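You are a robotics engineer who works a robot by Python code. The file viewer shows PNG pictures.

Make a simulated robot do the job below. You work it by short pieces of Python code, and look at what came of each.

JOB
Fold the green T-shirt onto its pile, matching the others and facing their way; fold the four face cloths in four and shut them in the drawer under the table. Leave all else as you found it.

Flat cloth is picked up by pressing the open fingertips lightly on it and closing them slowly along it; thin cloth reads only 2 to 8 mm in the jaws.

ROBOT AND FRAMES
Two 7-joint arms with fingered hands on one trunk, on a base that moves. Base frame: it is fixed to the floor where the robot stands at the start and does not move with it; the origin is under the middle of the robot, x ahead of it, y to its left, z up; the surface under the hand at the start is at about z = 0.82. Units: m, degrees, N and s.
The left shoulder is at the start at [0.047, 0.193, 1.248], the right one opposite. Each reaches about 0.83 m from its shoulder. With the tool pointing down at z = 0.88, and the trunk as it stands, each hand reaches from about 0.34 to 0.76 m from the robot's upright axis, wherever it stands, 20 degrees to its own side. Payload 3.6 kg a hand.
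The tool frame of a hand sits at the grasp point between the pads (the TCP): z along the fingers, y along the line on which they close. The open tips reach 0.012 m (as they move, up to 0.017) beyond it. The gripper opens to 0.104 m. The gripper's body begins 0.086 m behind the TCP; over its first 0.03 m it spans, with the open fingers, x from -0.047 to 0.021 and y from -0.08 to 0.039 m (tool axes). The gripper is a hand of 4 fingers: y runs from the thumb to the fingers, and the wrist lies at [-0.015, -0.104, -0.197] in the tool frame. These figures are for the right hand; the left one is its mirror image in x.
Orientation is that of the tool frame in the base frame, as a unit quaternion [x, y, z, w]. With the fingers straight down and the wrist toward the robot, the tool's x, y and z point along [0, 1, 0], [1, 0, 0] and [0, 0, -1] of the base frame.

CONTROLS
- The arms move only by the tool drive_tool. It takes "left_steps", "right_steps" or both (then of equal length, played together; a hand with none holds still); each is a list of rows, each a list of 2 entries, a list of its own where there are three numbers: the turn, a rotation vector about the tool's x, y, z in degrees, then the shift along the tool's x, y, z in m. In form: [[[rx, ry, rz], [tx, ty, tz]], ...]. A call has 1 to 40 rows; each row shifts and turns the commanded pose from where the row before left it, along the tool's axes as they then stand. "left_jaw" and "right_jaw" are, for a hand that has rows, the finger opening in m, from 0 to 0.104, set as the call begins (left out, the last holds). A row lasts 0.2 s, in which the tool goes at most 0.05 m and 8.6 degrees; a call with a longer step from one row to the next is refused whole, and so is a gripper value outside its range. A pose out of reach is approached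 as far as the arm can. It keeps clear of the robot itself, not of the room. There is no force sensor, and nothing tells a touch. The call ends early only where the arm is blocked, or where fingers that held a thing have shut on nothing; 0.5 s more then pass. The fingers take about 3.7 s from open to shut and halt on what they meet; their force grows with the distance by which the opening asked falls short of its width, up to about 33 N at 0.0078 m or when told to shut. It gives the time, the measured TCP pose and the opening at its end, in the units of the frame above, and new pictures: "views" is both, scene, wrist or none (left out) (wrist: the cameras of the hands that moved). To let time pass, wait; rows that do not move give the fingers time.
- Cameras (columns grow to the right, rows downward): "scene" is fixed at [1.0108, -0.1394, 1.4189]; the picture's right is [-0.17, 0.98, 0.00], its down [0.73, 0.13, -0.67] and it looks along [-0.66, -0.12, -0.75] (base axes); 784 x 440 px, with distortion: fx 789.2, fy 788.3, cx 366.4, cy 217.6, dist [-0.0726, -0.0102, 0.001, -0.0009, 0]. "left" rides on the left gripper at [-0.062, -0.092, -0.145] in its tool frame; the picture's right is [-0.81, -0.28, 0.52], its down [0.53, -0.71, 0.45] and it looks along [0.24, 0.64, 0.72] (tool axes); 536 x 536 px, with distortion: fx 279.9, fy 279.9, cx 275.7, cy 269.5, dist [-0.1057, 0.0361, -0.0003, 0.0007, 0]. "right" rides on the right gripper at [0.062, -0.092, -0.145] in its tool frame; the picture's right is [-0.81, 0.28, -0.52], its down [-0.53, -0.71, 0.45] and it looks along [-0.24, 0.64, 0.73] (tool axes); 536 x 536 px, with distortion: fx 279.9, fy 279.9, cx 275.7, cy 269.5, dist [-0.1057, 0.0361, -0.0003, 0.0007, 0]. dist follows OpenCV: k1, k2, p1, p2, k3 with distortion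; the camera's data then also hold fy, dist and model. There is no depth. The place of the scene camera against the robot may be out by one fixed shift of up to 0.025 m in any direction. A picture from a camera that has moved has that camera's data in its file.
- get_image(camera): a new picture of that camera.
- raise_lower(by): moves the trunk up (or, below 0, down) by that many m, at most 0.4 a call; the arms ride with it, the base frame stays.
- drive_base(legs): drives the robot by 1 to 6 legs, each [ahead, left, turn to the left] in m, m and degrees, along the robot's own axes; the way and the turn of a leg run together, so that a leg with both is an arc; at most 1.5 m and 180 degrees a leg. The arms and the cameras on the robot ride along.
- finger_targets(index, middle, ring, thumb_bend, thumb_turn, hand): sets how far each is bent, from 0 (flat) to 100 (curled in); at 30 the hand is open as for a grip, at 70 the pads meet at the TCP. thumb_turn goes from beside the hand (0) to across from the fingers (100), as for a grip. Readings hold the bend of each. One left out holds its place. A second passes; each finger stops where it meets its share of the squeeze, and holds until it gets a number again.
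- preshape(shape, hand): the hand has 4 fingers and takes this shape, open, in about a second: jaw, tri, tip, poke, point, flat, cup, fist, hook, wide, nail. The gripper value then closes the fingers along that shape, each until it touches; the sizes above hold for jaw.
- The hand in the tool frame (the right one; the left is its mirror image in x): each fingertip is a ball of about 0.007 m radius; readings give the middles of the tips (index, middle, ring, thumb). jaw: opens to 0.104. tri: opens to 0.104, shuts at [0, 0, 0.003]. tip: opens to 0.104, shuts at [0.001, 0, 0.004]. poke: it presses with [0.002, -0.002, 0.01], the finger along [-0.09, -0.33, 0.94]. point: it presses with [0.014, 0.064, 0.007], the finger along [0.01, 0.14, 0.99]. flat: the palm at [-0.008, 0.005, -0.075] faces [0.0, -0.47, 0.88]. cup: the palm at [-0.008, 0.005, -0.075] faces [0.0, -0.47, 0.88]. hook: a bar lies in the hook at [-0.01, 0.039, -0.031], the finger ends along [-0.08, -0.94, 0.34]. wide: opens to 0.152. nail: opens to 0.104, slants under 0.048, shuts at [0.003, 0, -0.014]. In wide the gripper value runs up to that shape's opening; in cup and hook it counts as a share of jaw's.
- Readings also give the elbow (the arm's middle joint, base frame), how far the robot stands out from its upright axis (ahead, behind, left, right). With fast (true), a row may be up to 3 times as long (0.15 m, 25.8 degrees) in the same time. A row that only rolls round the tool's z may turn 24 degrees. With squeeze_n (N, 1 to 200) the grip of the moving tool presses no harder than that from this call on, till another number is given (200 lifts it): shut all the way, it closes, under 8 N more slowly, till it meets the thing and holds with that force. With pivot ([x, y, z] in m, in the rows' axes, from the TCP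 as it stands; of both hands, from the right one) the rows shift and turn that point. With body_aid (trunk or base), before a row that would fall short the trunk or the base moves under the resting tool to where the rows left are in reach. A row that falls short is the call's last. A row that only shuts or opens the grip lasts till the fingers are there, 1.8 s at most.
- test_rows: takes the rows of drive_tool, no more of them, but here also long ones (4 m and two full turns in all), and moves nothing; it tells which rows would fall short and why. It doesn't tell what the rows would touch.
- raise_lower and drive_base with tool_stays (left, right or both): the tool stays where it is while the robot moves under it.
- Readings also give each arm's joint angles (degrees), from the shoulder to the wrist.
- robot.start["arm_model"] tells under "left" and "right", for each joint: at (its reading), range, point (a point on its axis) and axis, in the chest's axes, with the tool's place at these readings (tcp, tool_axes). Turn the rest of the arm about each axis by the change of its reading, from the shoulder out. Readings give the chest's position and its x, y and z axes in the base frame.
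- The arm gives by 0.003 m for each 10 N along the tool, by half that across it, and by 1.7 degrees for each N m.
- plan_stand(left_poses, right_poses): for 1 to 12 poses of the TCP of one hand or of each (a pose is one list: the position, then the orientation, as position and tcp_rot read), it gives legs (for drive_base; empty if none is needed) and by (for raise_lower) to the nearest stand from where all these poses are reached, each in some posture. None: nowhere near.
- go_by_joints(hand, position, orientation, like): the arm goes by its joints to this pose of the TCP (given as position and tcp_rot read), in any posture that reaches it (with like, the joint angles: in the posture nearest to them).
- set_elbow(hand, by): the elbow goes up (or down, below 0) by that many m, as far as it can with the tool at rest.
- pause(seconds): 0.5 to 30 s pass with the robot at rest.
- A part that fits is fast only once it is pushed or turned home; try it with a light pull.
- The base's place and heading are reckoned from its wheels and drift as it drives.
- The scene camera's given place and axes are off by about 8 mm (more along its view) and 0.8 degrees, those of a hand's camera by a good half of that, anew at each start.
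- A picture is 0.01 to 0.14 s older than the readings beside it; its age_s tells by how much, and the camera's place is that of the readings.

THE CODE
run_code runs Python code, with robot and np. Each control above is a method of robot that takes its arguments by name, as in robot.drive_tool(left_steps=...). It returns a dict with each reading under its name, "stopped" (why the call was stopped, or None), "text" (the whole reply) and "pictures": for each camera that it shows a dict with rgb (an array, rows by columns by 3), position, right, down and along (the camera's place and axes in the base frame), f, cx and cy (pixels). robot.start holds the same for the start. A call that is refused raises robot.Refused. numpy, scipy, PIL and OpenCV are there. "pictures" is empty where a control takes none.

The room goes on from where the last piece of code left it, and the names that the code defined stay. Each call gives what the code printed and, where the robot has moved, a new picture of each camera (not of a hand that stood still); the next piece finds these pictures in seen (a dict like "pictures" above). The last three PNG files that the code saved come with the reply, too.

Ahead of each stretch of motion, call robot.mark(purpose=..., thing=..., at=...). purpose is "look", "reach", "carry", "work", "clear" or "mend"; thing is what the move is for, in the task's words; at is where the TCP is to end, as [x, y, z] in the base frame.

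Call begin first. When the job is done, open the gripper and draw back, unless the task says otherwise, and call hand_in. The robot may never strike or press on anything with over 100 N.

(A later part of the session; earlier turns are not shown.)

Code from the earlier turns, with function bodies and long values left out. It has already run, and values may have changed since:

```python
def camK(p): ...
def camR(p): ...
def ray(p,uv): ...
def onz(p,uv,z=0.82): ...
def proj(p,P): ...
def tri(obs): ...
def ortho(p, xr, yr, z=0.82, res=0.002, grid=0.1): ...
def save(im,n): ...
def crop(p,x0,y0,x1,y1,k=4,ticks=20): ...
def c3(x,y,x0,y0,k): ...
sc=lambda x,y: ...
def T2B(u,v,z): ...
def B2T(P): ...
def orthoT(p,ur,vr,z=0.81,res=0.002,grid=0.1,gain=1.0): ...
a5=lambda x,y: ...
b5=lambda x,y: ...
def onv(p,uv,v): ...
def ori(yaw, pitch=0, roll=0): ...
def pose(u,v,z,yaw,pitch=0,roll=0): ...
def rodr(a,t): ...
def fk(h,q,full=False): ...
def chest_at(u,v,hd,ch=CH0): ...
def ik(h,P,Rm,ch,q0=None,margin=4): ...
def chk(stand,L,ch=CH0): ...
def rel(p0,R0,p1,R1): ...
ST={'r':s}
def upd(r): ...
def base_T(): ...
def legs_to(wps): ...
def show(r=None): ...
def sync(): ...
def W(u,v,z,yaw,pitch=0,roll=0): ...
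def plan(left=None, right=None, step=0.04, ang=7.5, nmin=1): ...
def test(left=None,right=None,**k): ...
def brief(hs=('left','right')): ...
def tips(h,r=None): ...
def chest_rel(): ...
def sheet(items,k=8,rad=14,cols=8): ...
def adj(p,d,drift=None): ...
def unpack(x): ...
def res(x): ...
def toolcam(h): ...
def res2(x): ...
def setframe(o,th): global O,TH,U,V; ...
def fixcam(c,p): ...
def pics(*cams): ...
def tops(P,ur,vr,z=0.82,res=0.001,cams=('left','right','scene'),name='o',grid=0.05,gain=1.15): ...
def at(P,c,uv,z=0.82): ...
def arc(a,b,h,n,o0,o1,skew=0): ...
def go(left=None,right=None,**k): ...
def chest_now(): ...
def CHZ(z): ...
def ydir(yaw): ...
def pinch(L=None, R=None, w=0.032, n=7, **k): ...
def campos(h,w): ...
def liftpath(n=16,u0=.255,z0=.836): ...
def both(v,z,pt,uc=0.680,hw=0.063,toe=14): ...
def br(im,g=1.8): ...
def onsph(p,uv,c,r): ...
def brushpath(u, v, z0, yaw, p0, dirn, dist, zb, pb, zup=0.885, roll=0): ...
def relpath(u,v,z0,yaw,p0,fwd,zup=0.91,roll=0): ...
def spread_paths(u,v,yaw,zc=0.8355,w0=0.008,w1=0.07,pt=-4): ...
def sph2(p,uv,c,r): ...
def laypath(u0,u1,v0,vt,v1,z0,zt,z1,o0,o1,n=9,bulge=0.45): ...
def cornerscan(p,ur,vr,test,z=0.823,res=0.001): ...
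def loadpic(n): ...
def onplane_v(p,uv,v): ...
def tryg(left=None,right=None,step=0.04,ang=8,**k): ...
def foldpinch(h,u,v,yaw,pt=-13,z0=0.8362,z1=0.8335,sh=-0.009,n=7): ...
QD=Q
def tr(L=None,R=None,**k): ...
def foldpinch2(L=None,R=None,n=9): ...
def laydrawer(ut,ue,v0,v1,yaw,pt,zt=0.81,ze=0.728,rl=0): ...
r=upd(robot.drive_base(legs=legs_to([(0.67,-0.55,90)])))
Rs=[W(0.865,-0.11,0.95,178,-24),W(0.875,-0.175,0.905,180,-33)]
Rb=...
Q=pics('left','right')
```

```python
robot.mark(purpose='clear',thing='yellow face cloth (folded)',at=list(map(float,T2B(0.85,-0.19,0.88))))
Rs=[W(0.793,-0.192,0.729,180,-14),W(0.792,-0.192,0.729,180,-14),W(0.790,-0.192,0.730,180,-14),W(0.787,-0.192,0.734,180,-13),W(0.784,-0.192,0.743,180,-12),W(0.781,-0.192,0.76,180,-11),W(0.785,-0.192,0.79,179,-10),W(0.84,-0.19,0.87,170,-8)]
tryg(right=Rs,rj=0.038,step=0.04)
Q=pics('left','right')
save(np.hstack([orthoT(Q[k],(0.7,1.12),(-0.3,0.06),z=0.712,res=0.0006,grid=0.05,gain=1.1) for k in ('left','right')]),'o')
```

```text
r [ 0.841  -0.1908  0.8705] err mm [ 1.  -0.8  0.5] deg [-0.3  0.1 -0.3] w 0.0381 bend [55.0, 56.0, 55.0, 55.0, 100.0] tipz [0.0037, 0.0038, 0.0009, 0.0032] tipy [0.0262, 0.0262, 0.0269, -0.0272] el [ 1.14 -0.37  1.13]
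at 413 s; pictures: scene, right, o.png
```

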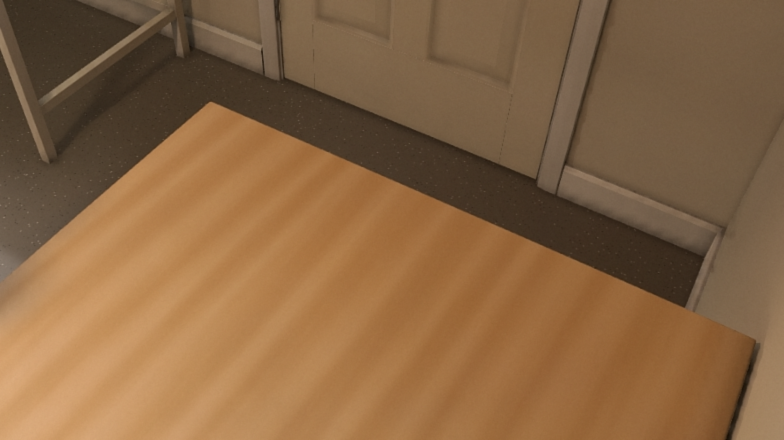

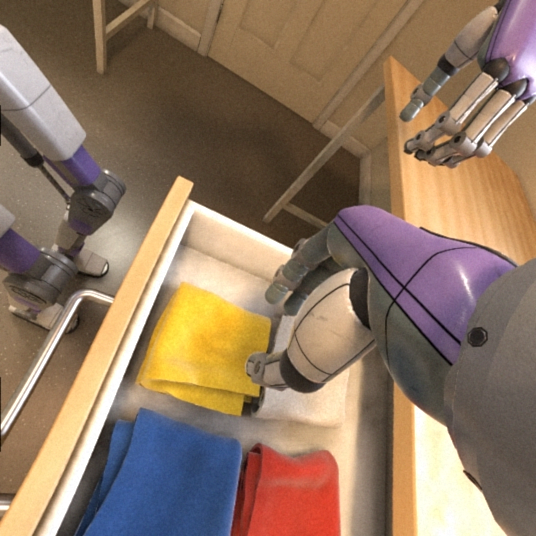

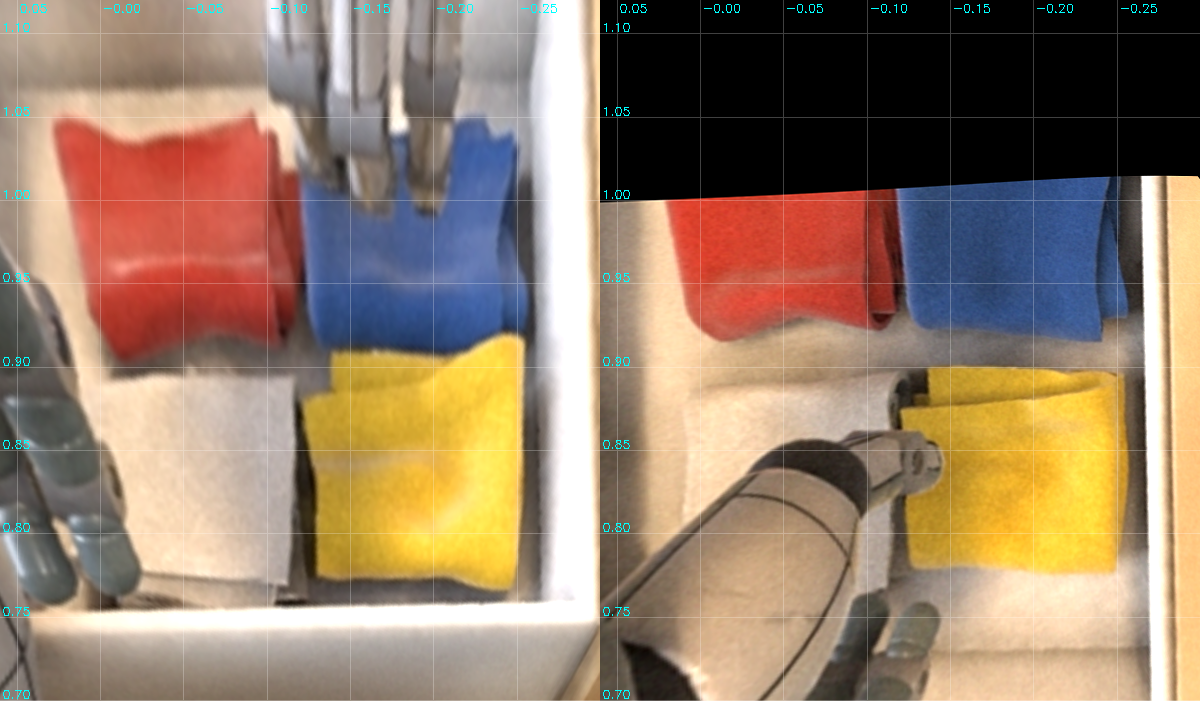

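```python
save(np.hstack([br(crop(Q['left'],225,110,475,330,k=3),1.3),br(crop(Q['right'],0,260,360,480,k=3),1.2)]),'z')
X,e=tri([(Q['right'],(78,296)),(Q['left'],(448,166))]);print('hL',B2T(X),e)
print([np.round(at(Q,'right',uv,0.7325),4) for uv in ((68,315),(40,365),(8,422))],[np.round(at(Q,'left',uv,0.7325),4) for uv in ((440,155),(408,127))])
print('front',[np.round(at(Q,'right',uv,0.78),4) for uv in ((178,177),(0,524))],'table edge',[np.round(at(Q,'right',uv,0.817),4) for uv in ((392,60),(414,530))])
show()
R1=[W(0.90,-0.28,0.87,145,12),W(0.915,-0.37,0.82,115,38,8),W(0.912,-0.375,0.765,100,48,8),W(0.908,-0.335,0.729,95,50,5)]
R2=[W(0.903,-0.012,0.729,92,55,3)]
print(tr(R=R1));print(tr(R=R1+R2))
```

```text
hL [ 0.838  -0.3344  0.727 ] [0.0002, 0.0002]
[array([ 0.8584, -0.3326,  0.7325]), array([ 0.904 , -0.3319,  0.7325]), array([ 0.9471, -0.3305,  0.7325])] [array([ 0.8607, -0.3348,  0.7325]), array([ 0.9584, -0.3307,  0.7325])]
front [array([ 0.6956, -0.2996,  0.78  ]), array([ 0.9866, -0.2943,  0.78  ])] table edge [array([0.0355, 0.0005, 0.817 ]), array([0.9614, 0.0124, 0.817 ])]
stopped: None t 413.3 base [ 0.663 -0.546 90.419] out [0.49, 0.26, 0.47, 0.54] trunk [-0.437, 0.099] chest [ 0.6633 -0.5013  1.214 ] pitch 24.8
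  left [ 0.6039 -0.1078  0.9295] w 0.0416 q [88.5, 46.9, -71.9, 111.7, 87.4, -60.5, -24.8] el [ 0.261 -0.273  1.11 ]
  right [ 0.841  -0.1908  0.8705] w 0.0381 q [74.2, 69.8, -70.0, 125.9, -97.4, 56.8, 150.1] el [ 1.139 -0.373  1.126]
every row is in reach
every row is in reach
at 413 s; pictures: scene, z.png
```

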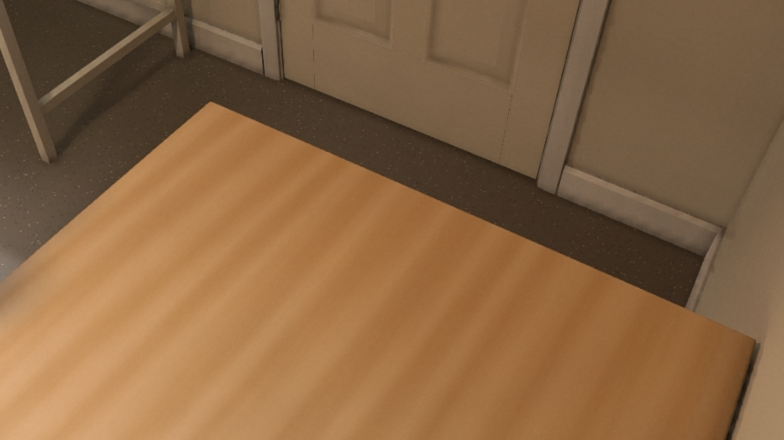

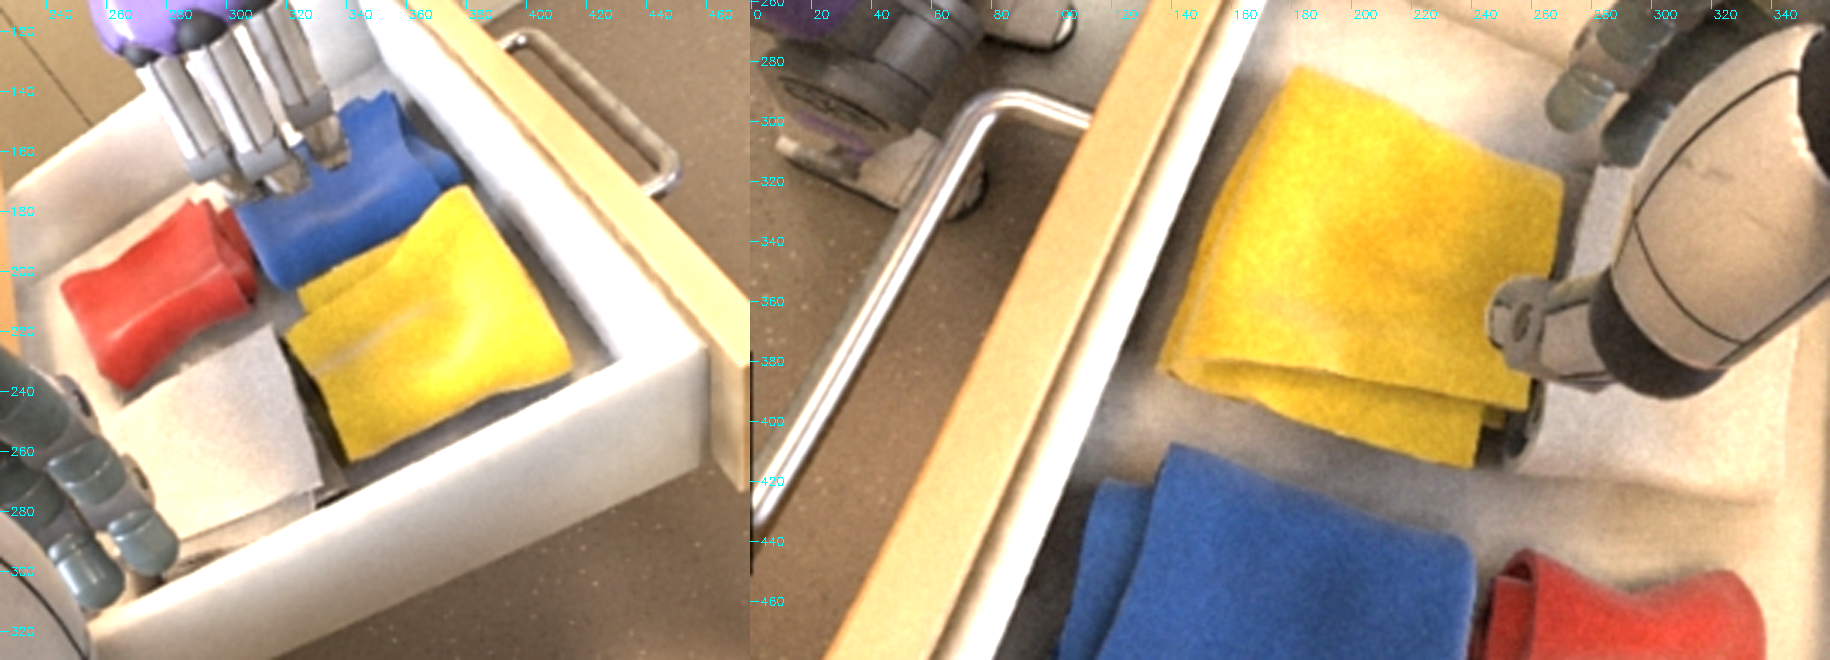

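```python
robot.mark(purpose='reach',thing='drawer handle',at=list(map(float,T2B(0.912,-0.328,0.729))))
R1=[W(0.90,-0.28,0.87,145,12),W(0.92,-0.37,0.825,115,38,6),W(0.916,-0.372,0.767,97,48,4),W(0.914,-0.352,0.749,92,50,1)]
tryg(right=R1,rj=0.028,step=0.04)
Q=pics('right')
save(br(crop(Q['right'],120,220,420,440,k=3),1.3),'z')
for P_ in ((0.87,-0.333,0.7325),(0.914,-0.332,0.7325)): print(proj(Q['right'],T2B(*P_)))
```

```text
right hand would fall short: row 12 (row 12: the arm would meet the robot's body; short by 0.015 m and 5.0 degrees; another posture of the arm reaches the last pose; with body_aid the robot looks for a place from which the rows are in reach)
right fingertips at the last pose, as now bent (base frame): [[1.023, -1.088, 0.767], [1.039, -1.093, 0.766], [1.053, -1.1, 0.769], [1.017, -1.123, 0.727]]
[[ 60.6261 326.7615]]
[[ 32.7571 377.0715]]
at 413 s; pictures: scene, z.png
```

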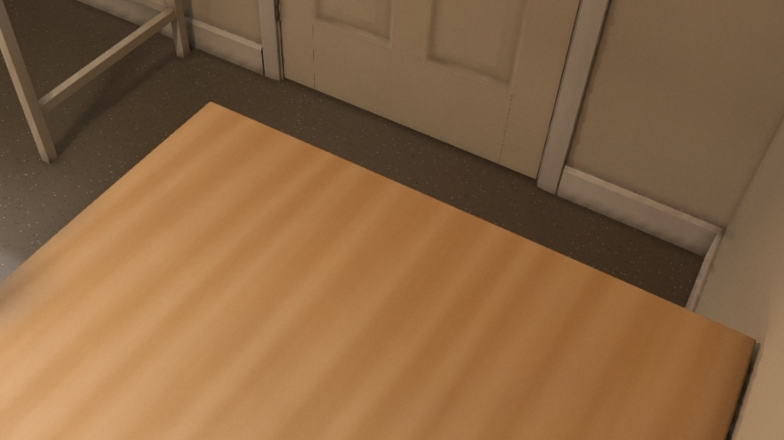

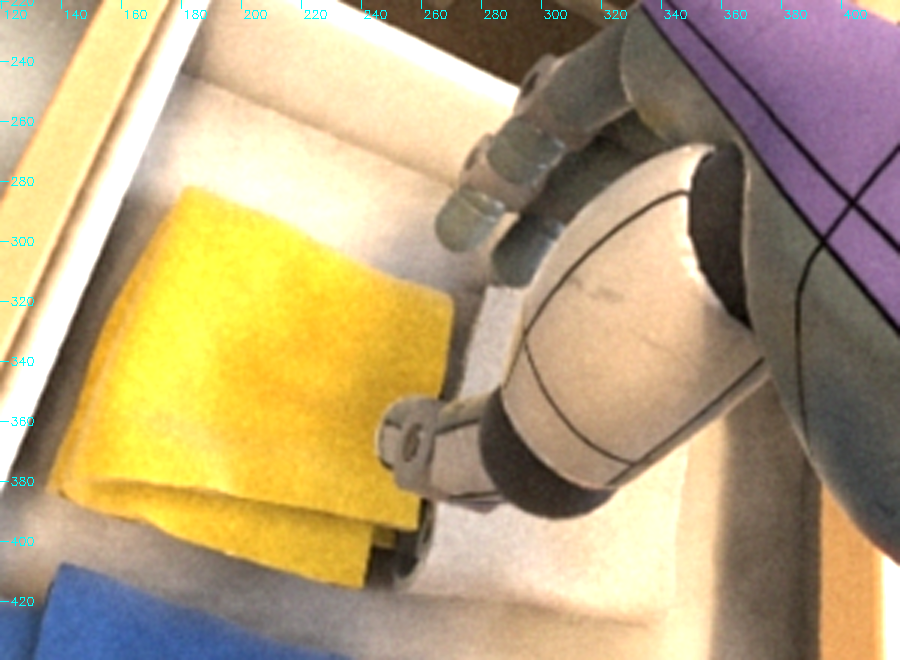

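```python
done=False
for yw,rl in ((90,12),(92,14),(95,10),(95,15)):
    R1=[W(0.90,-0.28,0.87,145,12),W(0.925,-0.37,0.825,115,38,10),W(0.924,-0.374,0.767,yw+6,48,rl),W(0.92,-0.352,0.749,yw,50,rl)]
    R2=[W(0.914,-0.329,0.7295,yw,50,rl),W(0.908,-0.006,0.7295,yw,55,rl)]
    t=tr(R=R1+R2);print(yw,rl,t[:120])
    if 'every row' in t and 'every row' in tr(R=R1):
        go(right=R1,rj=0.028,step=0.04,ang=8);done=True;break
if done:
    Q=pics('right')
    save(br(crop(Q['right'],120,220,420,440,k=3),1.3),'z')
    for P_ in ((0.87,-0.333,0.7325),(0.90,-0.332,0.7325)): print(proj(Q['right'],T2B(*P_)))
```

```text
90 12 every row is in reach
r [ 0.9212 -0.3523  0.7491] err mm [ 1.2 -0.3  0.1] deg [-0.2  0.4  0.1] w 0.0273 bend [59.0, 59.0, 59.0, 60.0, 100.0] tipz [0.0036, 0.0043, 0.0011, 0.0029] tipy [0.0206, 0.0217, 0.0225, -0.0228] el [ 0.86 -0.72  1.  ]
[[199.455  307.5685]]
[[237.5343 324.5405]]
at 418 s; pictures: scene, right, z.png
```

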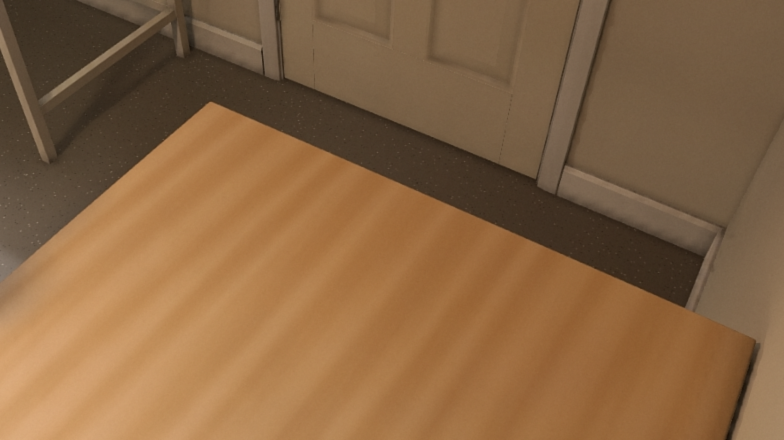

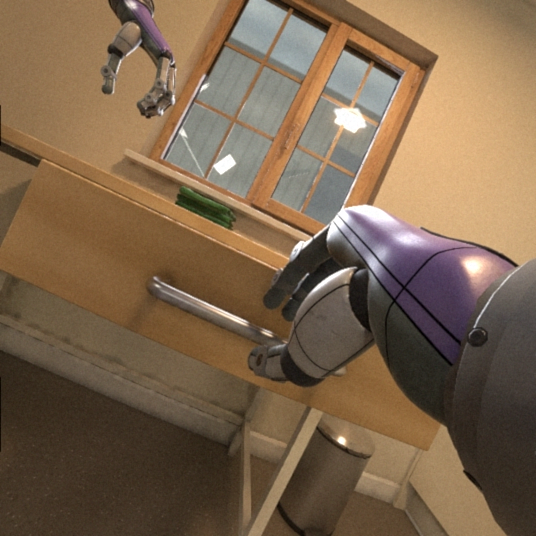

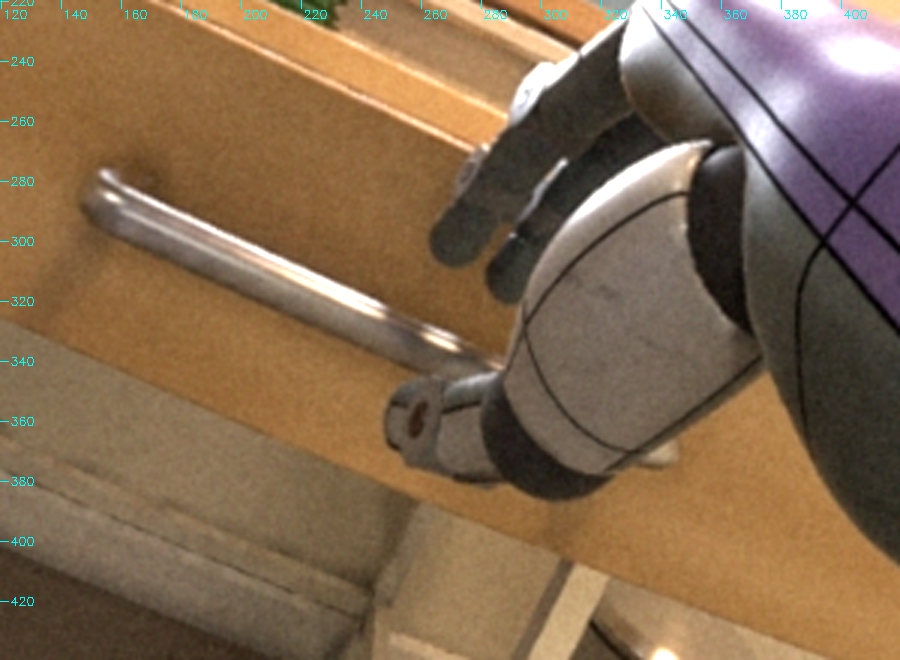

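```python
go(right=[W(0.914,-0.329,0.7295,90,50,12)],step=0.016)
go(right=[W(0.914,-0.329,0.7295,90,50,12)],rj=0)
robot.mark(purpose='work',thing='drawer',at=list(map(float,T2B(0.909,-0.005,0.729))))
vs=[-0.322,-0.308,-0.288]+list(np.linspace(-0.264,-0.072,9))+[-0.052,-0.037,-0.026,-0.018]
Rs=[W(0.914-0.005*(v+0.329)/0.32,v,0.729,90,50+5*(v+0.329)/0.32,12-6*(v+0.329)/0.32) for v in vs]
tryg(right=Rs,step=0.03)
Q=pics('left','right')
save(np.hstack([br(Q['left']['rgb'],1.2),br(Q['right']['rgb'],1.3)]),'lr')
```

```text
r [ 0.9149 -0.3296  0.7298] err mm [ 0.9 -0.6  0.3] deg [-0.1  0.3 -0. ] w 0.0273 bend [59.0, 59.0, 59.0, 60.0, 100.0] tipz [0.0036, 0.0043, 0.0011, 0.0029] tipy [0.0206, 0.0217, 0.0225, -0.0228] el [ 0.88 -0.71  0.99]
r [ 0.915  -0.3268  0.7267] err mm [ 1.   2.2 -2.8] deg [0.1 0.4 0. ] w 0.0011 bend [69.0, 71.0, 71.0, 72.0, 100.0] tipz [0.0042, 0.0026, 0.0002, 0.001] tipy [0.0082, 0.0044, 0.0046, -0.0026] el [ 0.88 -0.71  0.99]
r [ 0.9108 -0.0234  0.723 ] err mm [ 1.7 -5.4 -6. ] deg [ 0.3 -0.1 -0. ] w 0.0 bend [71.0, 73.0, 73.0, 73.0, 100.0] tipz [0.0027, 0.0009, -0.002, -0.0001] tipy [0.0038, -0.0006, -0.0009, -0.0007] el [ 0.91 -0.49  0.9 ]
at 424 s; pictures: scene, right, lr.png
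```

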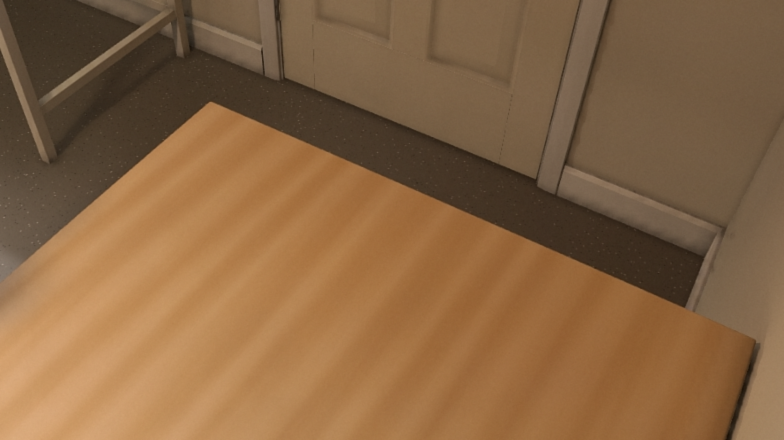

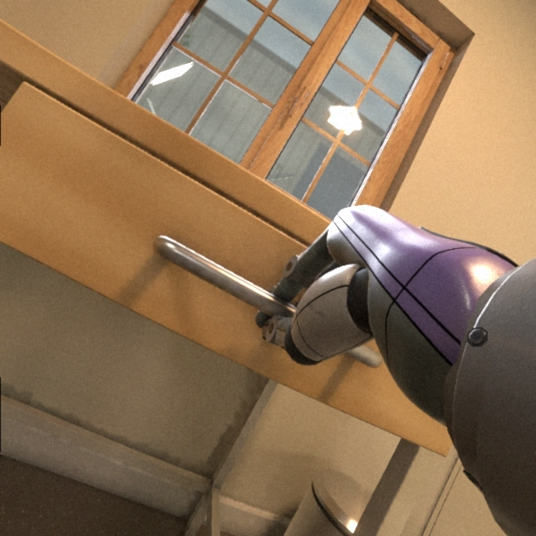

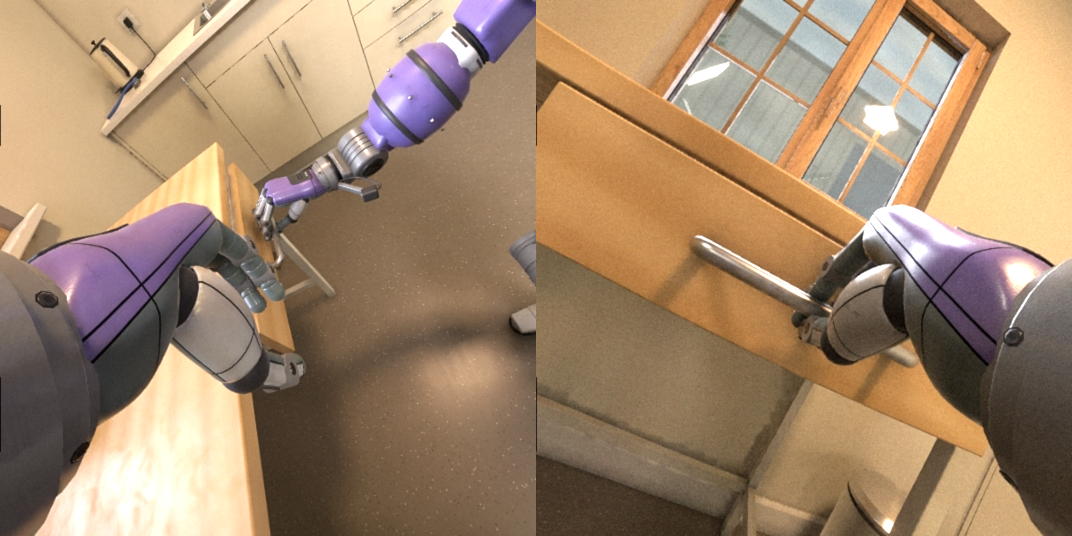

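```python
v=-0.018;last=B2T(ST['r']['right_position'])[1]
for i in range(9):
    v+=0.006
    go(right=[W(0.910,v,0.7245,90,55,6)],step=0.02,quiet=True)
    p=B2T(ST['r']['right_position']);print(round(v,3),np.round(p,4),'lag mm %.1f'%((v-p[1])*1e3),ST['r']['right_bend'],ST['r']['stopped'])
    if v-p[1]>0.0085 or ST['r']['stopped']: break
Q=pics('left','right')
save(np.hstack([br(crop(Q['left'],190,120,370,420,k=3),1.2),br(crop(Q['right'],0,40,400,340,k=3),1.3)]),'z')
```

```text
-0.012 [ 0.9105 -0.0149  0.7198] lag mm 2.9 [71.0, 73.0, 73.0, 73.0, 100.0] None
-0.006 [ 0.9106 -0.0119  0.7198] lag mm 5.9 [71.0, 73.0, 73.0, 73.0, 100.0] None
0.0 [ 0.9105 -0.0051  0.7197] lag mm 5.1 [71.0, 73.0, 73.0, 73.0, 100.0] None
0.006 [0.9104 0.0009 0.7197] lag mm 5.1 [71.0, 73.0, 73.0, 73.0, 100.0] None
0.012 [0.9103 0.0071 0.7197] lag mm 4.9 [71.0, 73.0, 73.0, 73.0, 100.0] None
0.018 [0.9103 0.0125 0.7198] lag mm 5.5 [71.0, 73.0, 73.0, 73.0, 100.0] None
0.024 [0.9103 0.0133 0.72  ] lag mm 10.7 [71.0, 73.0, 73.0, 73.0, 100.0] None
at 428 s; pictures: scene, right, z.png
```

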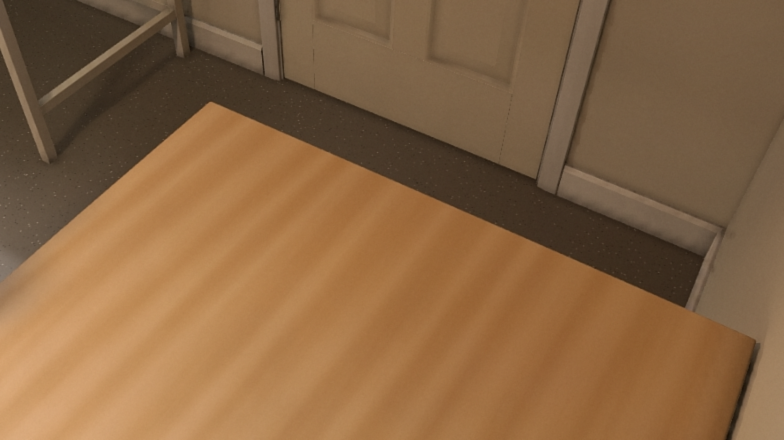

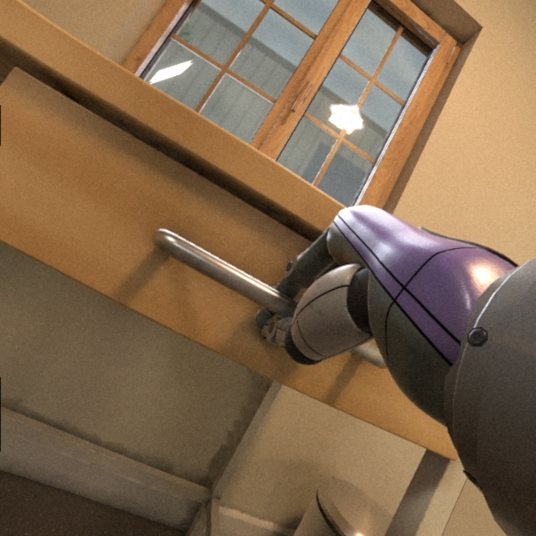

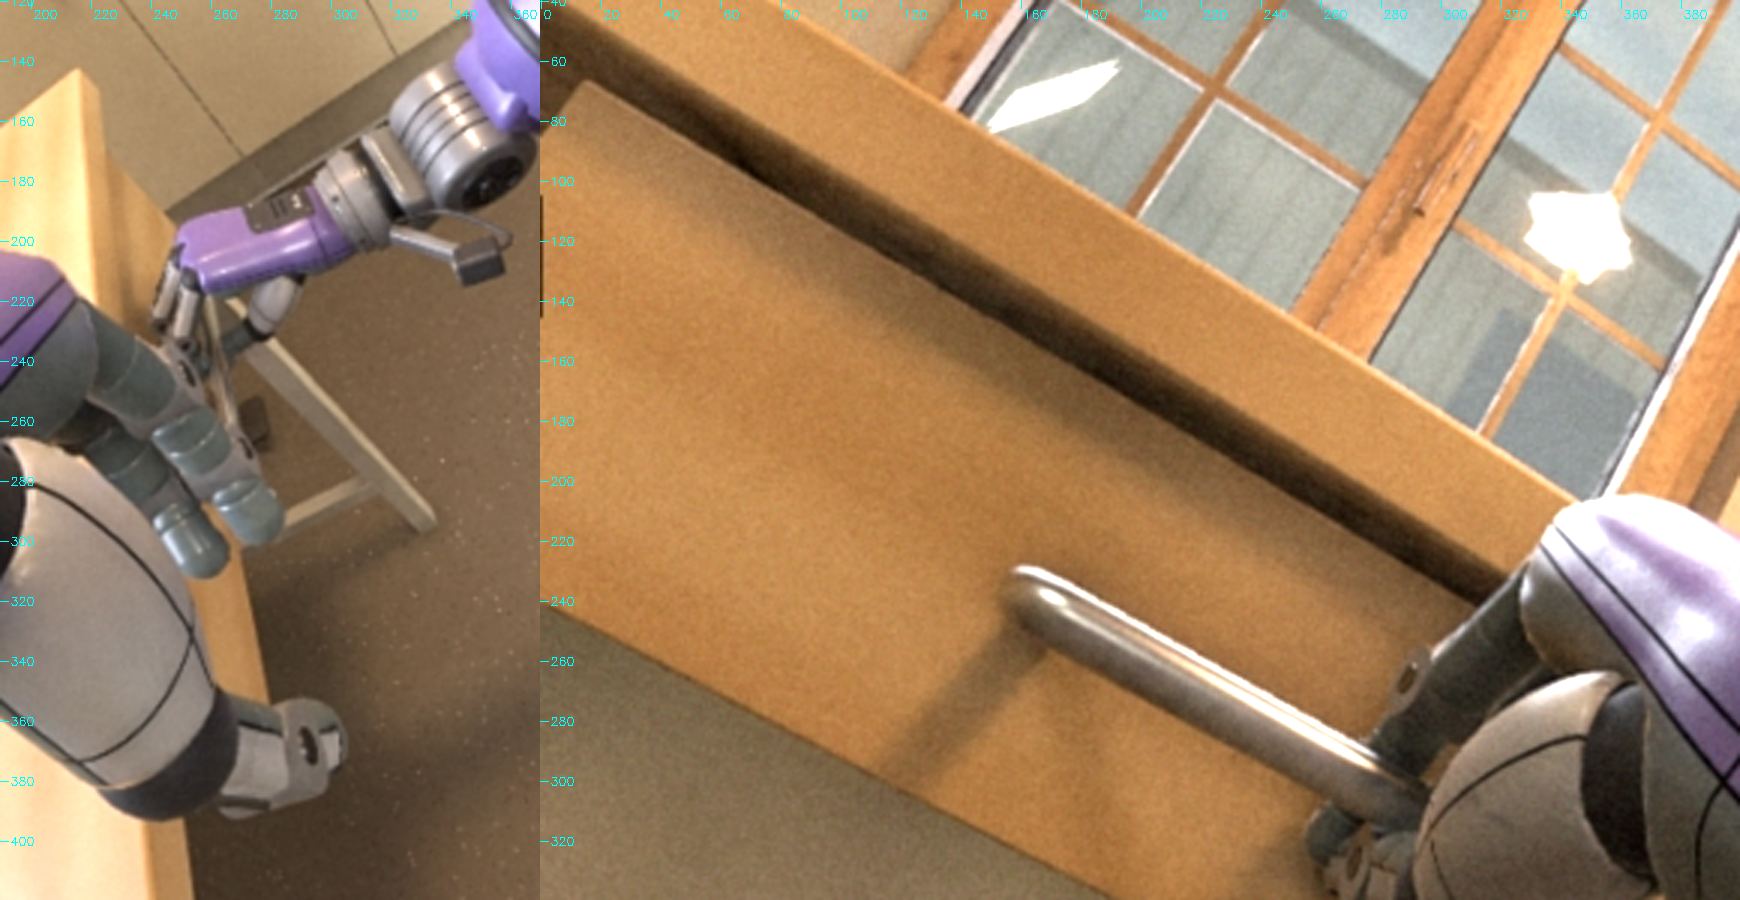

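```python
robot.mark(purpose='clear',thing='drawer handle',at=list(map(float,T2B(0.93,-0.12,0.81))))
zt=np.array([np.sin(np.radians(55)),-np.cos(np.radians(55))]);p0=np.array([0.0135,0.7205])
Rs=[W(0.910,0.015,0.7215,90,55,6)]+[W(0.910,*(p0-zt*d),90,55,6) for d in (0,0.002,0.004,0.007,0.010,0.014,0.024,0.04,0.065)]+[W(0.92,-0.085,0.785,92,52,6),W(0.93,-0.12,0.81,94,50,6)]
tryg(right=Rs,rj=0.034,step=0.045)
Q=pics('left','right')
X,e=tri([(Q['right'],(0,0)),(Q['left'],(0,0))])
save(np.hstack([br(Q['left']['rgb'],1.2),br(Q['right']['rgb'],1.3)]),'lr')
```

```text
r [ 0.9307 -0.1207  0.8097] err mm [ 0.7 -0.7 -0.3] deg [ 0.1 -0.   0. ] w 0.035 bend [57.0, 56.0, 57.0, 56.0, 100.0] tipz [0.0042, 0.0039, -0.0005, 0.0033] tipy [0.0246, 0.0258, 0.0252, -0.0254] el [ 0.98 -0.61  0.95]
at 431 s; pictures: scene, right, lr.png
```

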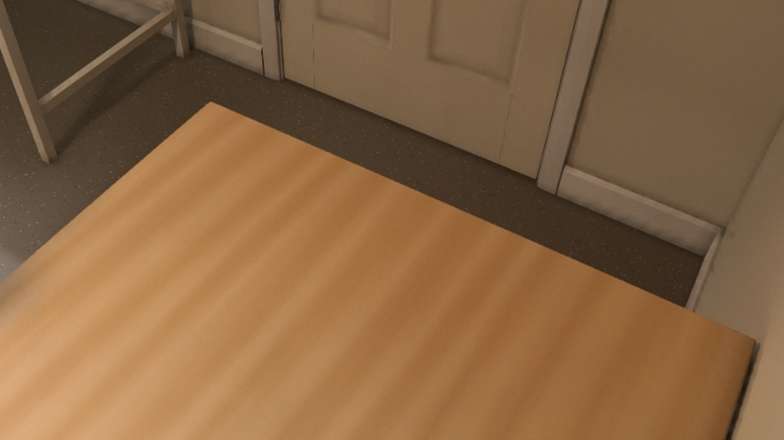

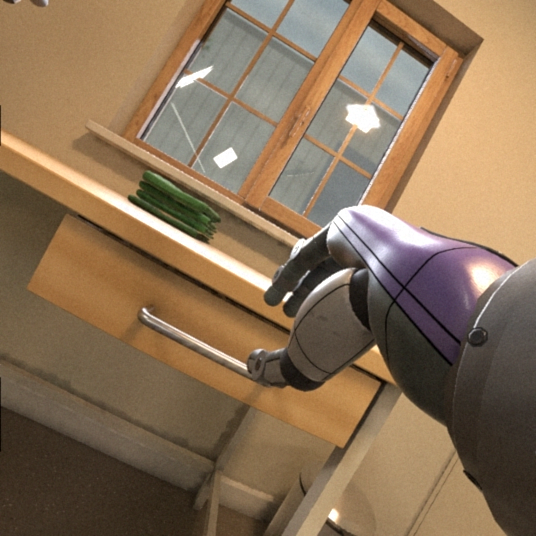

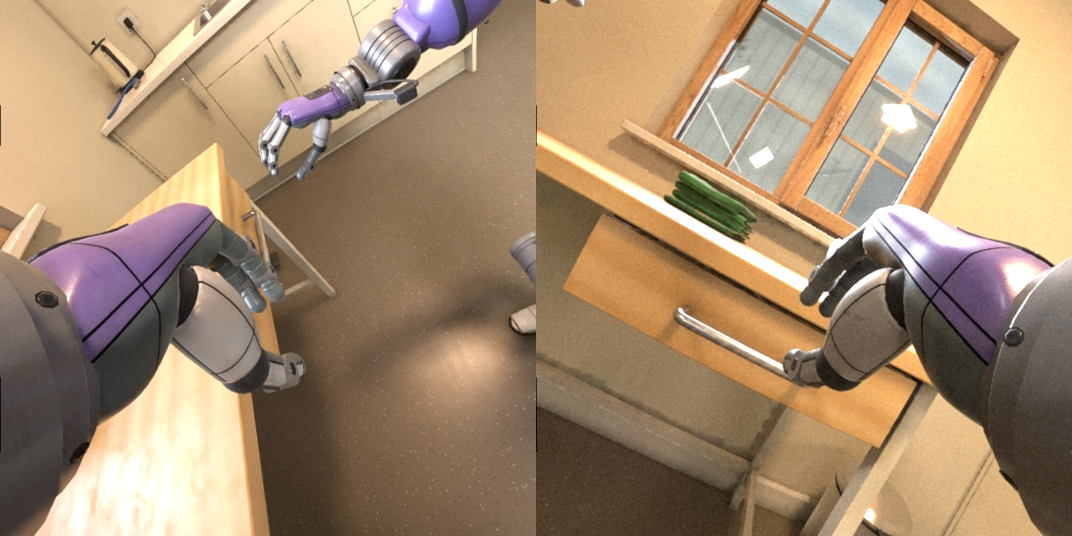

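```python
print('bar',[np.round(at(Q,'left',uv,0.7325),4) for uv in ((256,213),(259,225),(262,238))])
print('table edge',[np.round(at(Q,'left',uv,0.817),4) for uv in ((217,145),(222,205),(255,535))])
print('QD bar',[np.round(at(QD,'left',uv,0.7325),4) for uv in ((313,252),(322,268),(330,290))],'edge',[np.round(at(QD,'left',uv,0.817),4) for uv in ((258,171),(275,225))])
save(np.hstack([br(crop(Q['left'],200,130,320,280,k=5),1.2),br(crop(QD['left'],240,160,360,310,k=5),1.2)]),'z')
robot.mark(purpose='clear',thing='drawer',at=list(map(float,T2B(0.88,-0.13,0.97))))
tryg([W(0.52,-0.13,0.96,35,5),W(0.46,-0.13,0.97,60,10)],[W(0.91,-0.135,0.89,96,38,4),W(0.88,-0.13,0.97,100,20,0)],lj=0.1,rj=0.1,step=0.025)
robot.pause(seconds=1.0)
Q=pics('left','right','scene');show()
save(np.hstack([br(Q['left']['rgb'],1.1),br(Q['right']['rgb'],1.2)]),'lr')
```

```text
bar [array([ 0.9694, -0.0088,  0.7325]), array([ 0.9312, -0.0106,  0.7325]), array([ 0.8938, -0.0119,  0.7325])]
table edge [array([1.1608, 0.0179, 0.817 ]), array([0.932 , 0.0134, 0.817 ]), array([0.4793, 0.0065, 0.817 ])]
QD bar [array([ 0.9621, -0.0113,  0.7325]), array([ 0.9181, -0.0155,  0.7325]), array([ 0.8685, -0.0137,  0.7325])] edge [array([1.1785, 0.0165, 0.817 ]), array([0.9918, 0.0173, 0.817 ])]
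right hand would fall short: row 7, 8 (row 7: joint 4 at its end (1 is at the shoulder); short by 0.018 m and 4.0 degrees; the last pose is in reach with the trunk moved by 0.05 m; with body_aid the robot looks for a place from which the rows are in reach)
left fingertips at the last pose, as now bent (base frame): [[0.707, -0.722, 0.971], [0.696, -0.708, 0.971], [0.686, -0.695, 0.975], [0.66, -0.
stopped: None t 430.8 base [ 0.663 -0.546 90.319] out [0.49, 0.26, 0.47, 0.4] trunk [-0.437, 0.099] chest [ 0.6634 -0.5017  1.2145] pitch 24.7
  left [ 0.604  -0.1079  0.9294] w 0.0416 q [88.4, 46.8, -71.9, 111.6, 87.4, -60.4, -24.8] el [ 0.261 -0.273  1.111]
  right [ 0.9307 -0.1207  0.8097] w 0.035 q [-7.1, 22.5, 5.9, 107.8, -10.5, 12.3, 36.2] el [ 0.979 -0.609  0.947]
at 432 s; pictures: scene, z.png, lr.png
```

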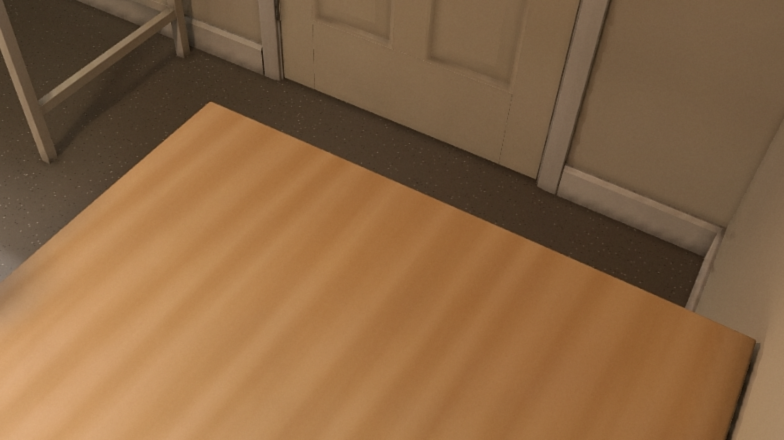

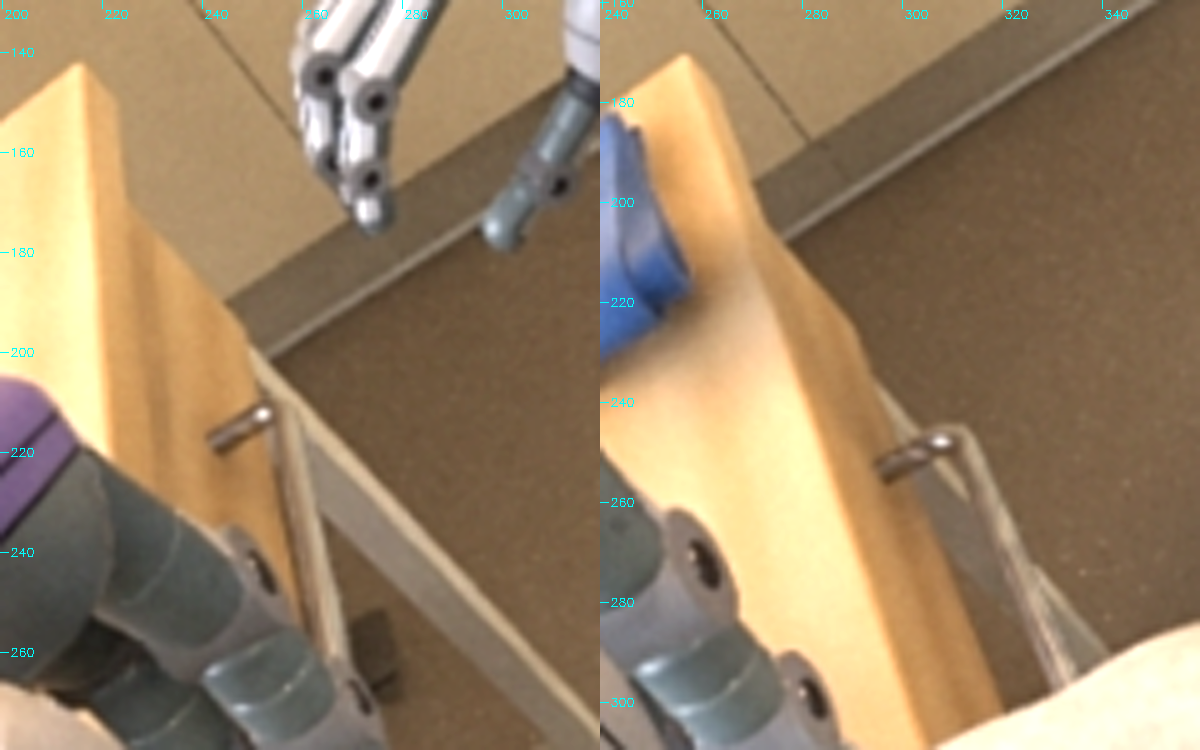

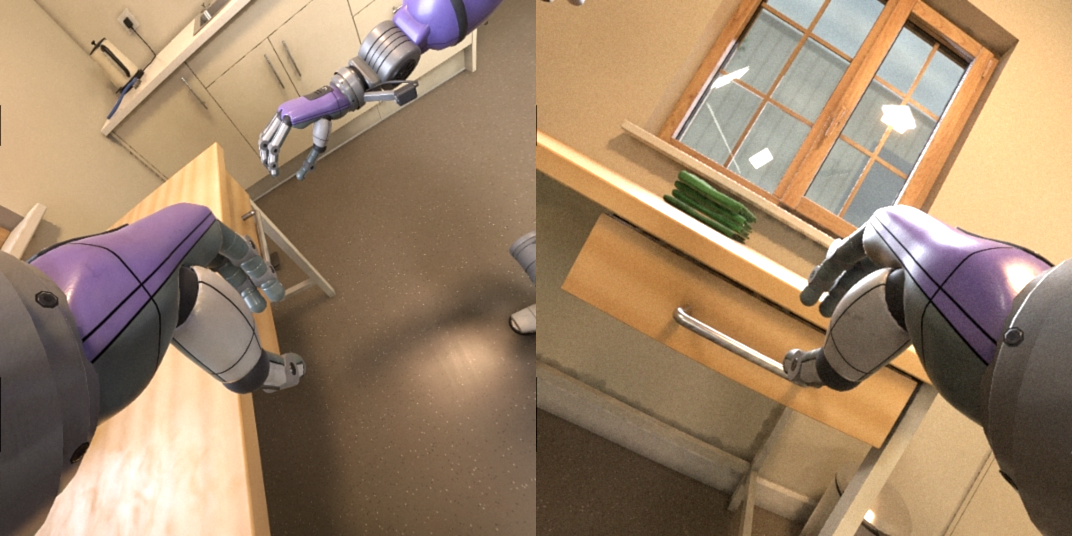

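```python
robot.mark(purpose='clear',thing='drawer',at=list(map(float,T2B(0.9,-0.13,0.95))))
tryg([W(0.54,-0.125,0.955,30,5),W(0.48,-0.13,0.97,55,10)],[W(0.92,-0.135,0.88,95,45,4),W(0.90,-0.13,0.95,98,40,0)],lj=0.1,rj=0.1,step=0.015)
Q=pics('left','right','scene');show()
save(np.hstack([br(Q['left']['rgb'],1.1),br(Q['right']['rgb'],1.2)]),'lr')
```

```text
l [ 0.4798 -0.13    0.9707] err mm [-0.2  0.   0.7] deg [ 0.   0.2 -0. ] w 0.0944 bend [33.0, 32.0, 32.0, 35.0, 98.0] tipz [0.0026, 0.0038, 0.0003, 0.0017] tipy [0.0581, 0.0573, 0.0561, -0.0581] el [ 0.17 -0.42  1.17]
r [ 0.9014 -0.1303  0.9499] err mm [ 1.4 -0.3 -0.1] deg [-0.   0.   0.2] w 0.095 bend [33.0, 31.0, 32.0, 34.0, 98.0] tipz [0.0021, 0.0032, 0.0009, 0.0031] tipy [0.0557, 0.0568, 0.0566, -0.0573] el [ 1.07 -0.59  1.  ]
stopped: None t 434.8 base [ 0.664 -0.546 90.219] out [0.49, 0.26, 0.56, 0.48] trunk [-0.437, 0.099] chest [ 0.6635 -0.502   1.2155] pitch 24.6
  left [ 0.4798 -0.13    0.9707] w 0.0944 q [76.0, 80.4, -63.2, 137.9, 55.1, -44.2, 31.1] el [ 0.167 -0.419  1.169]
  right [ 0.9014 -0.1303  0.9499] w 0.095 q [-11.5, 42.1, 8.2, 143.3, -3.6, -31.4, 43.3] el [ 1.069 -0.593  1.005]
at 435 s; pictures: scene, right, left, lr.png
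```

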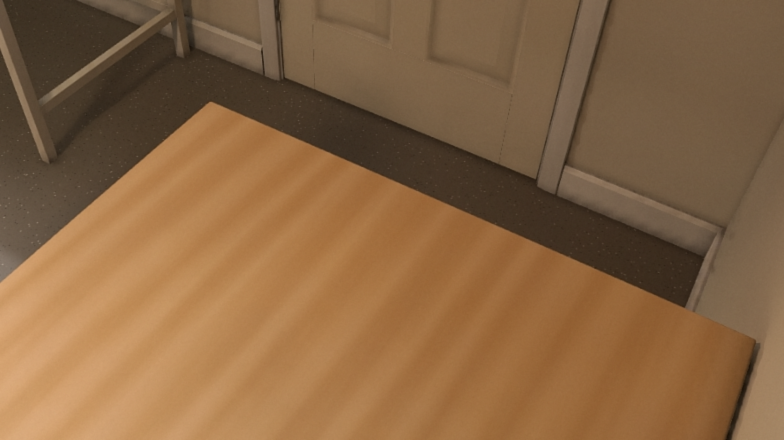

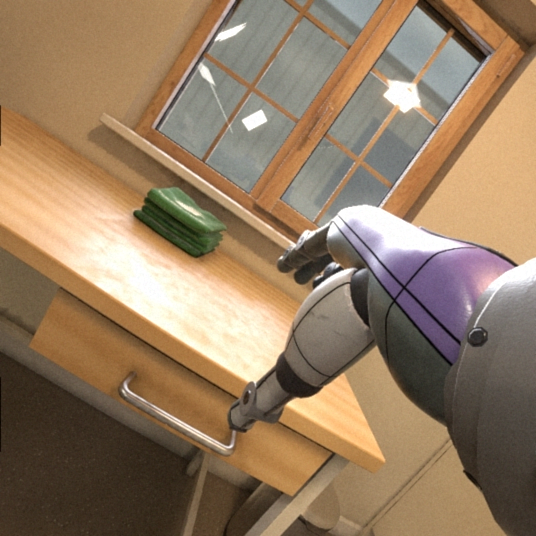

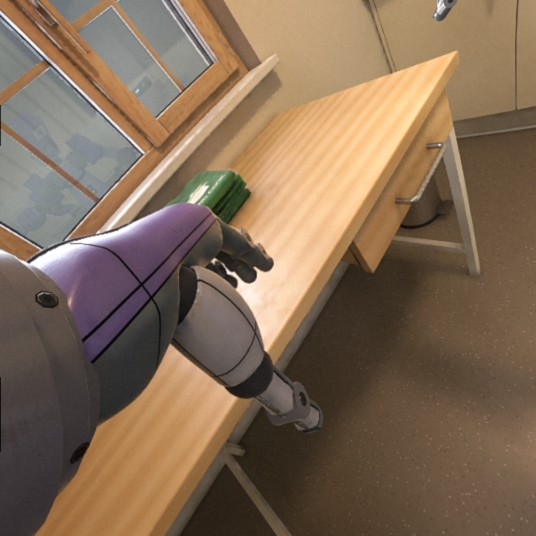

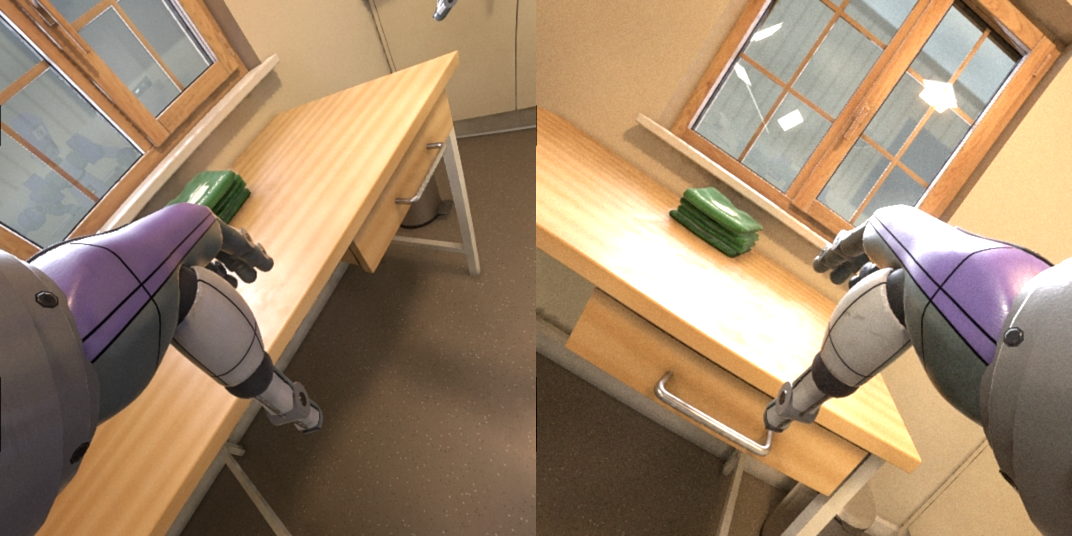

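Request:
hand_in()

```text
Handed in.
```

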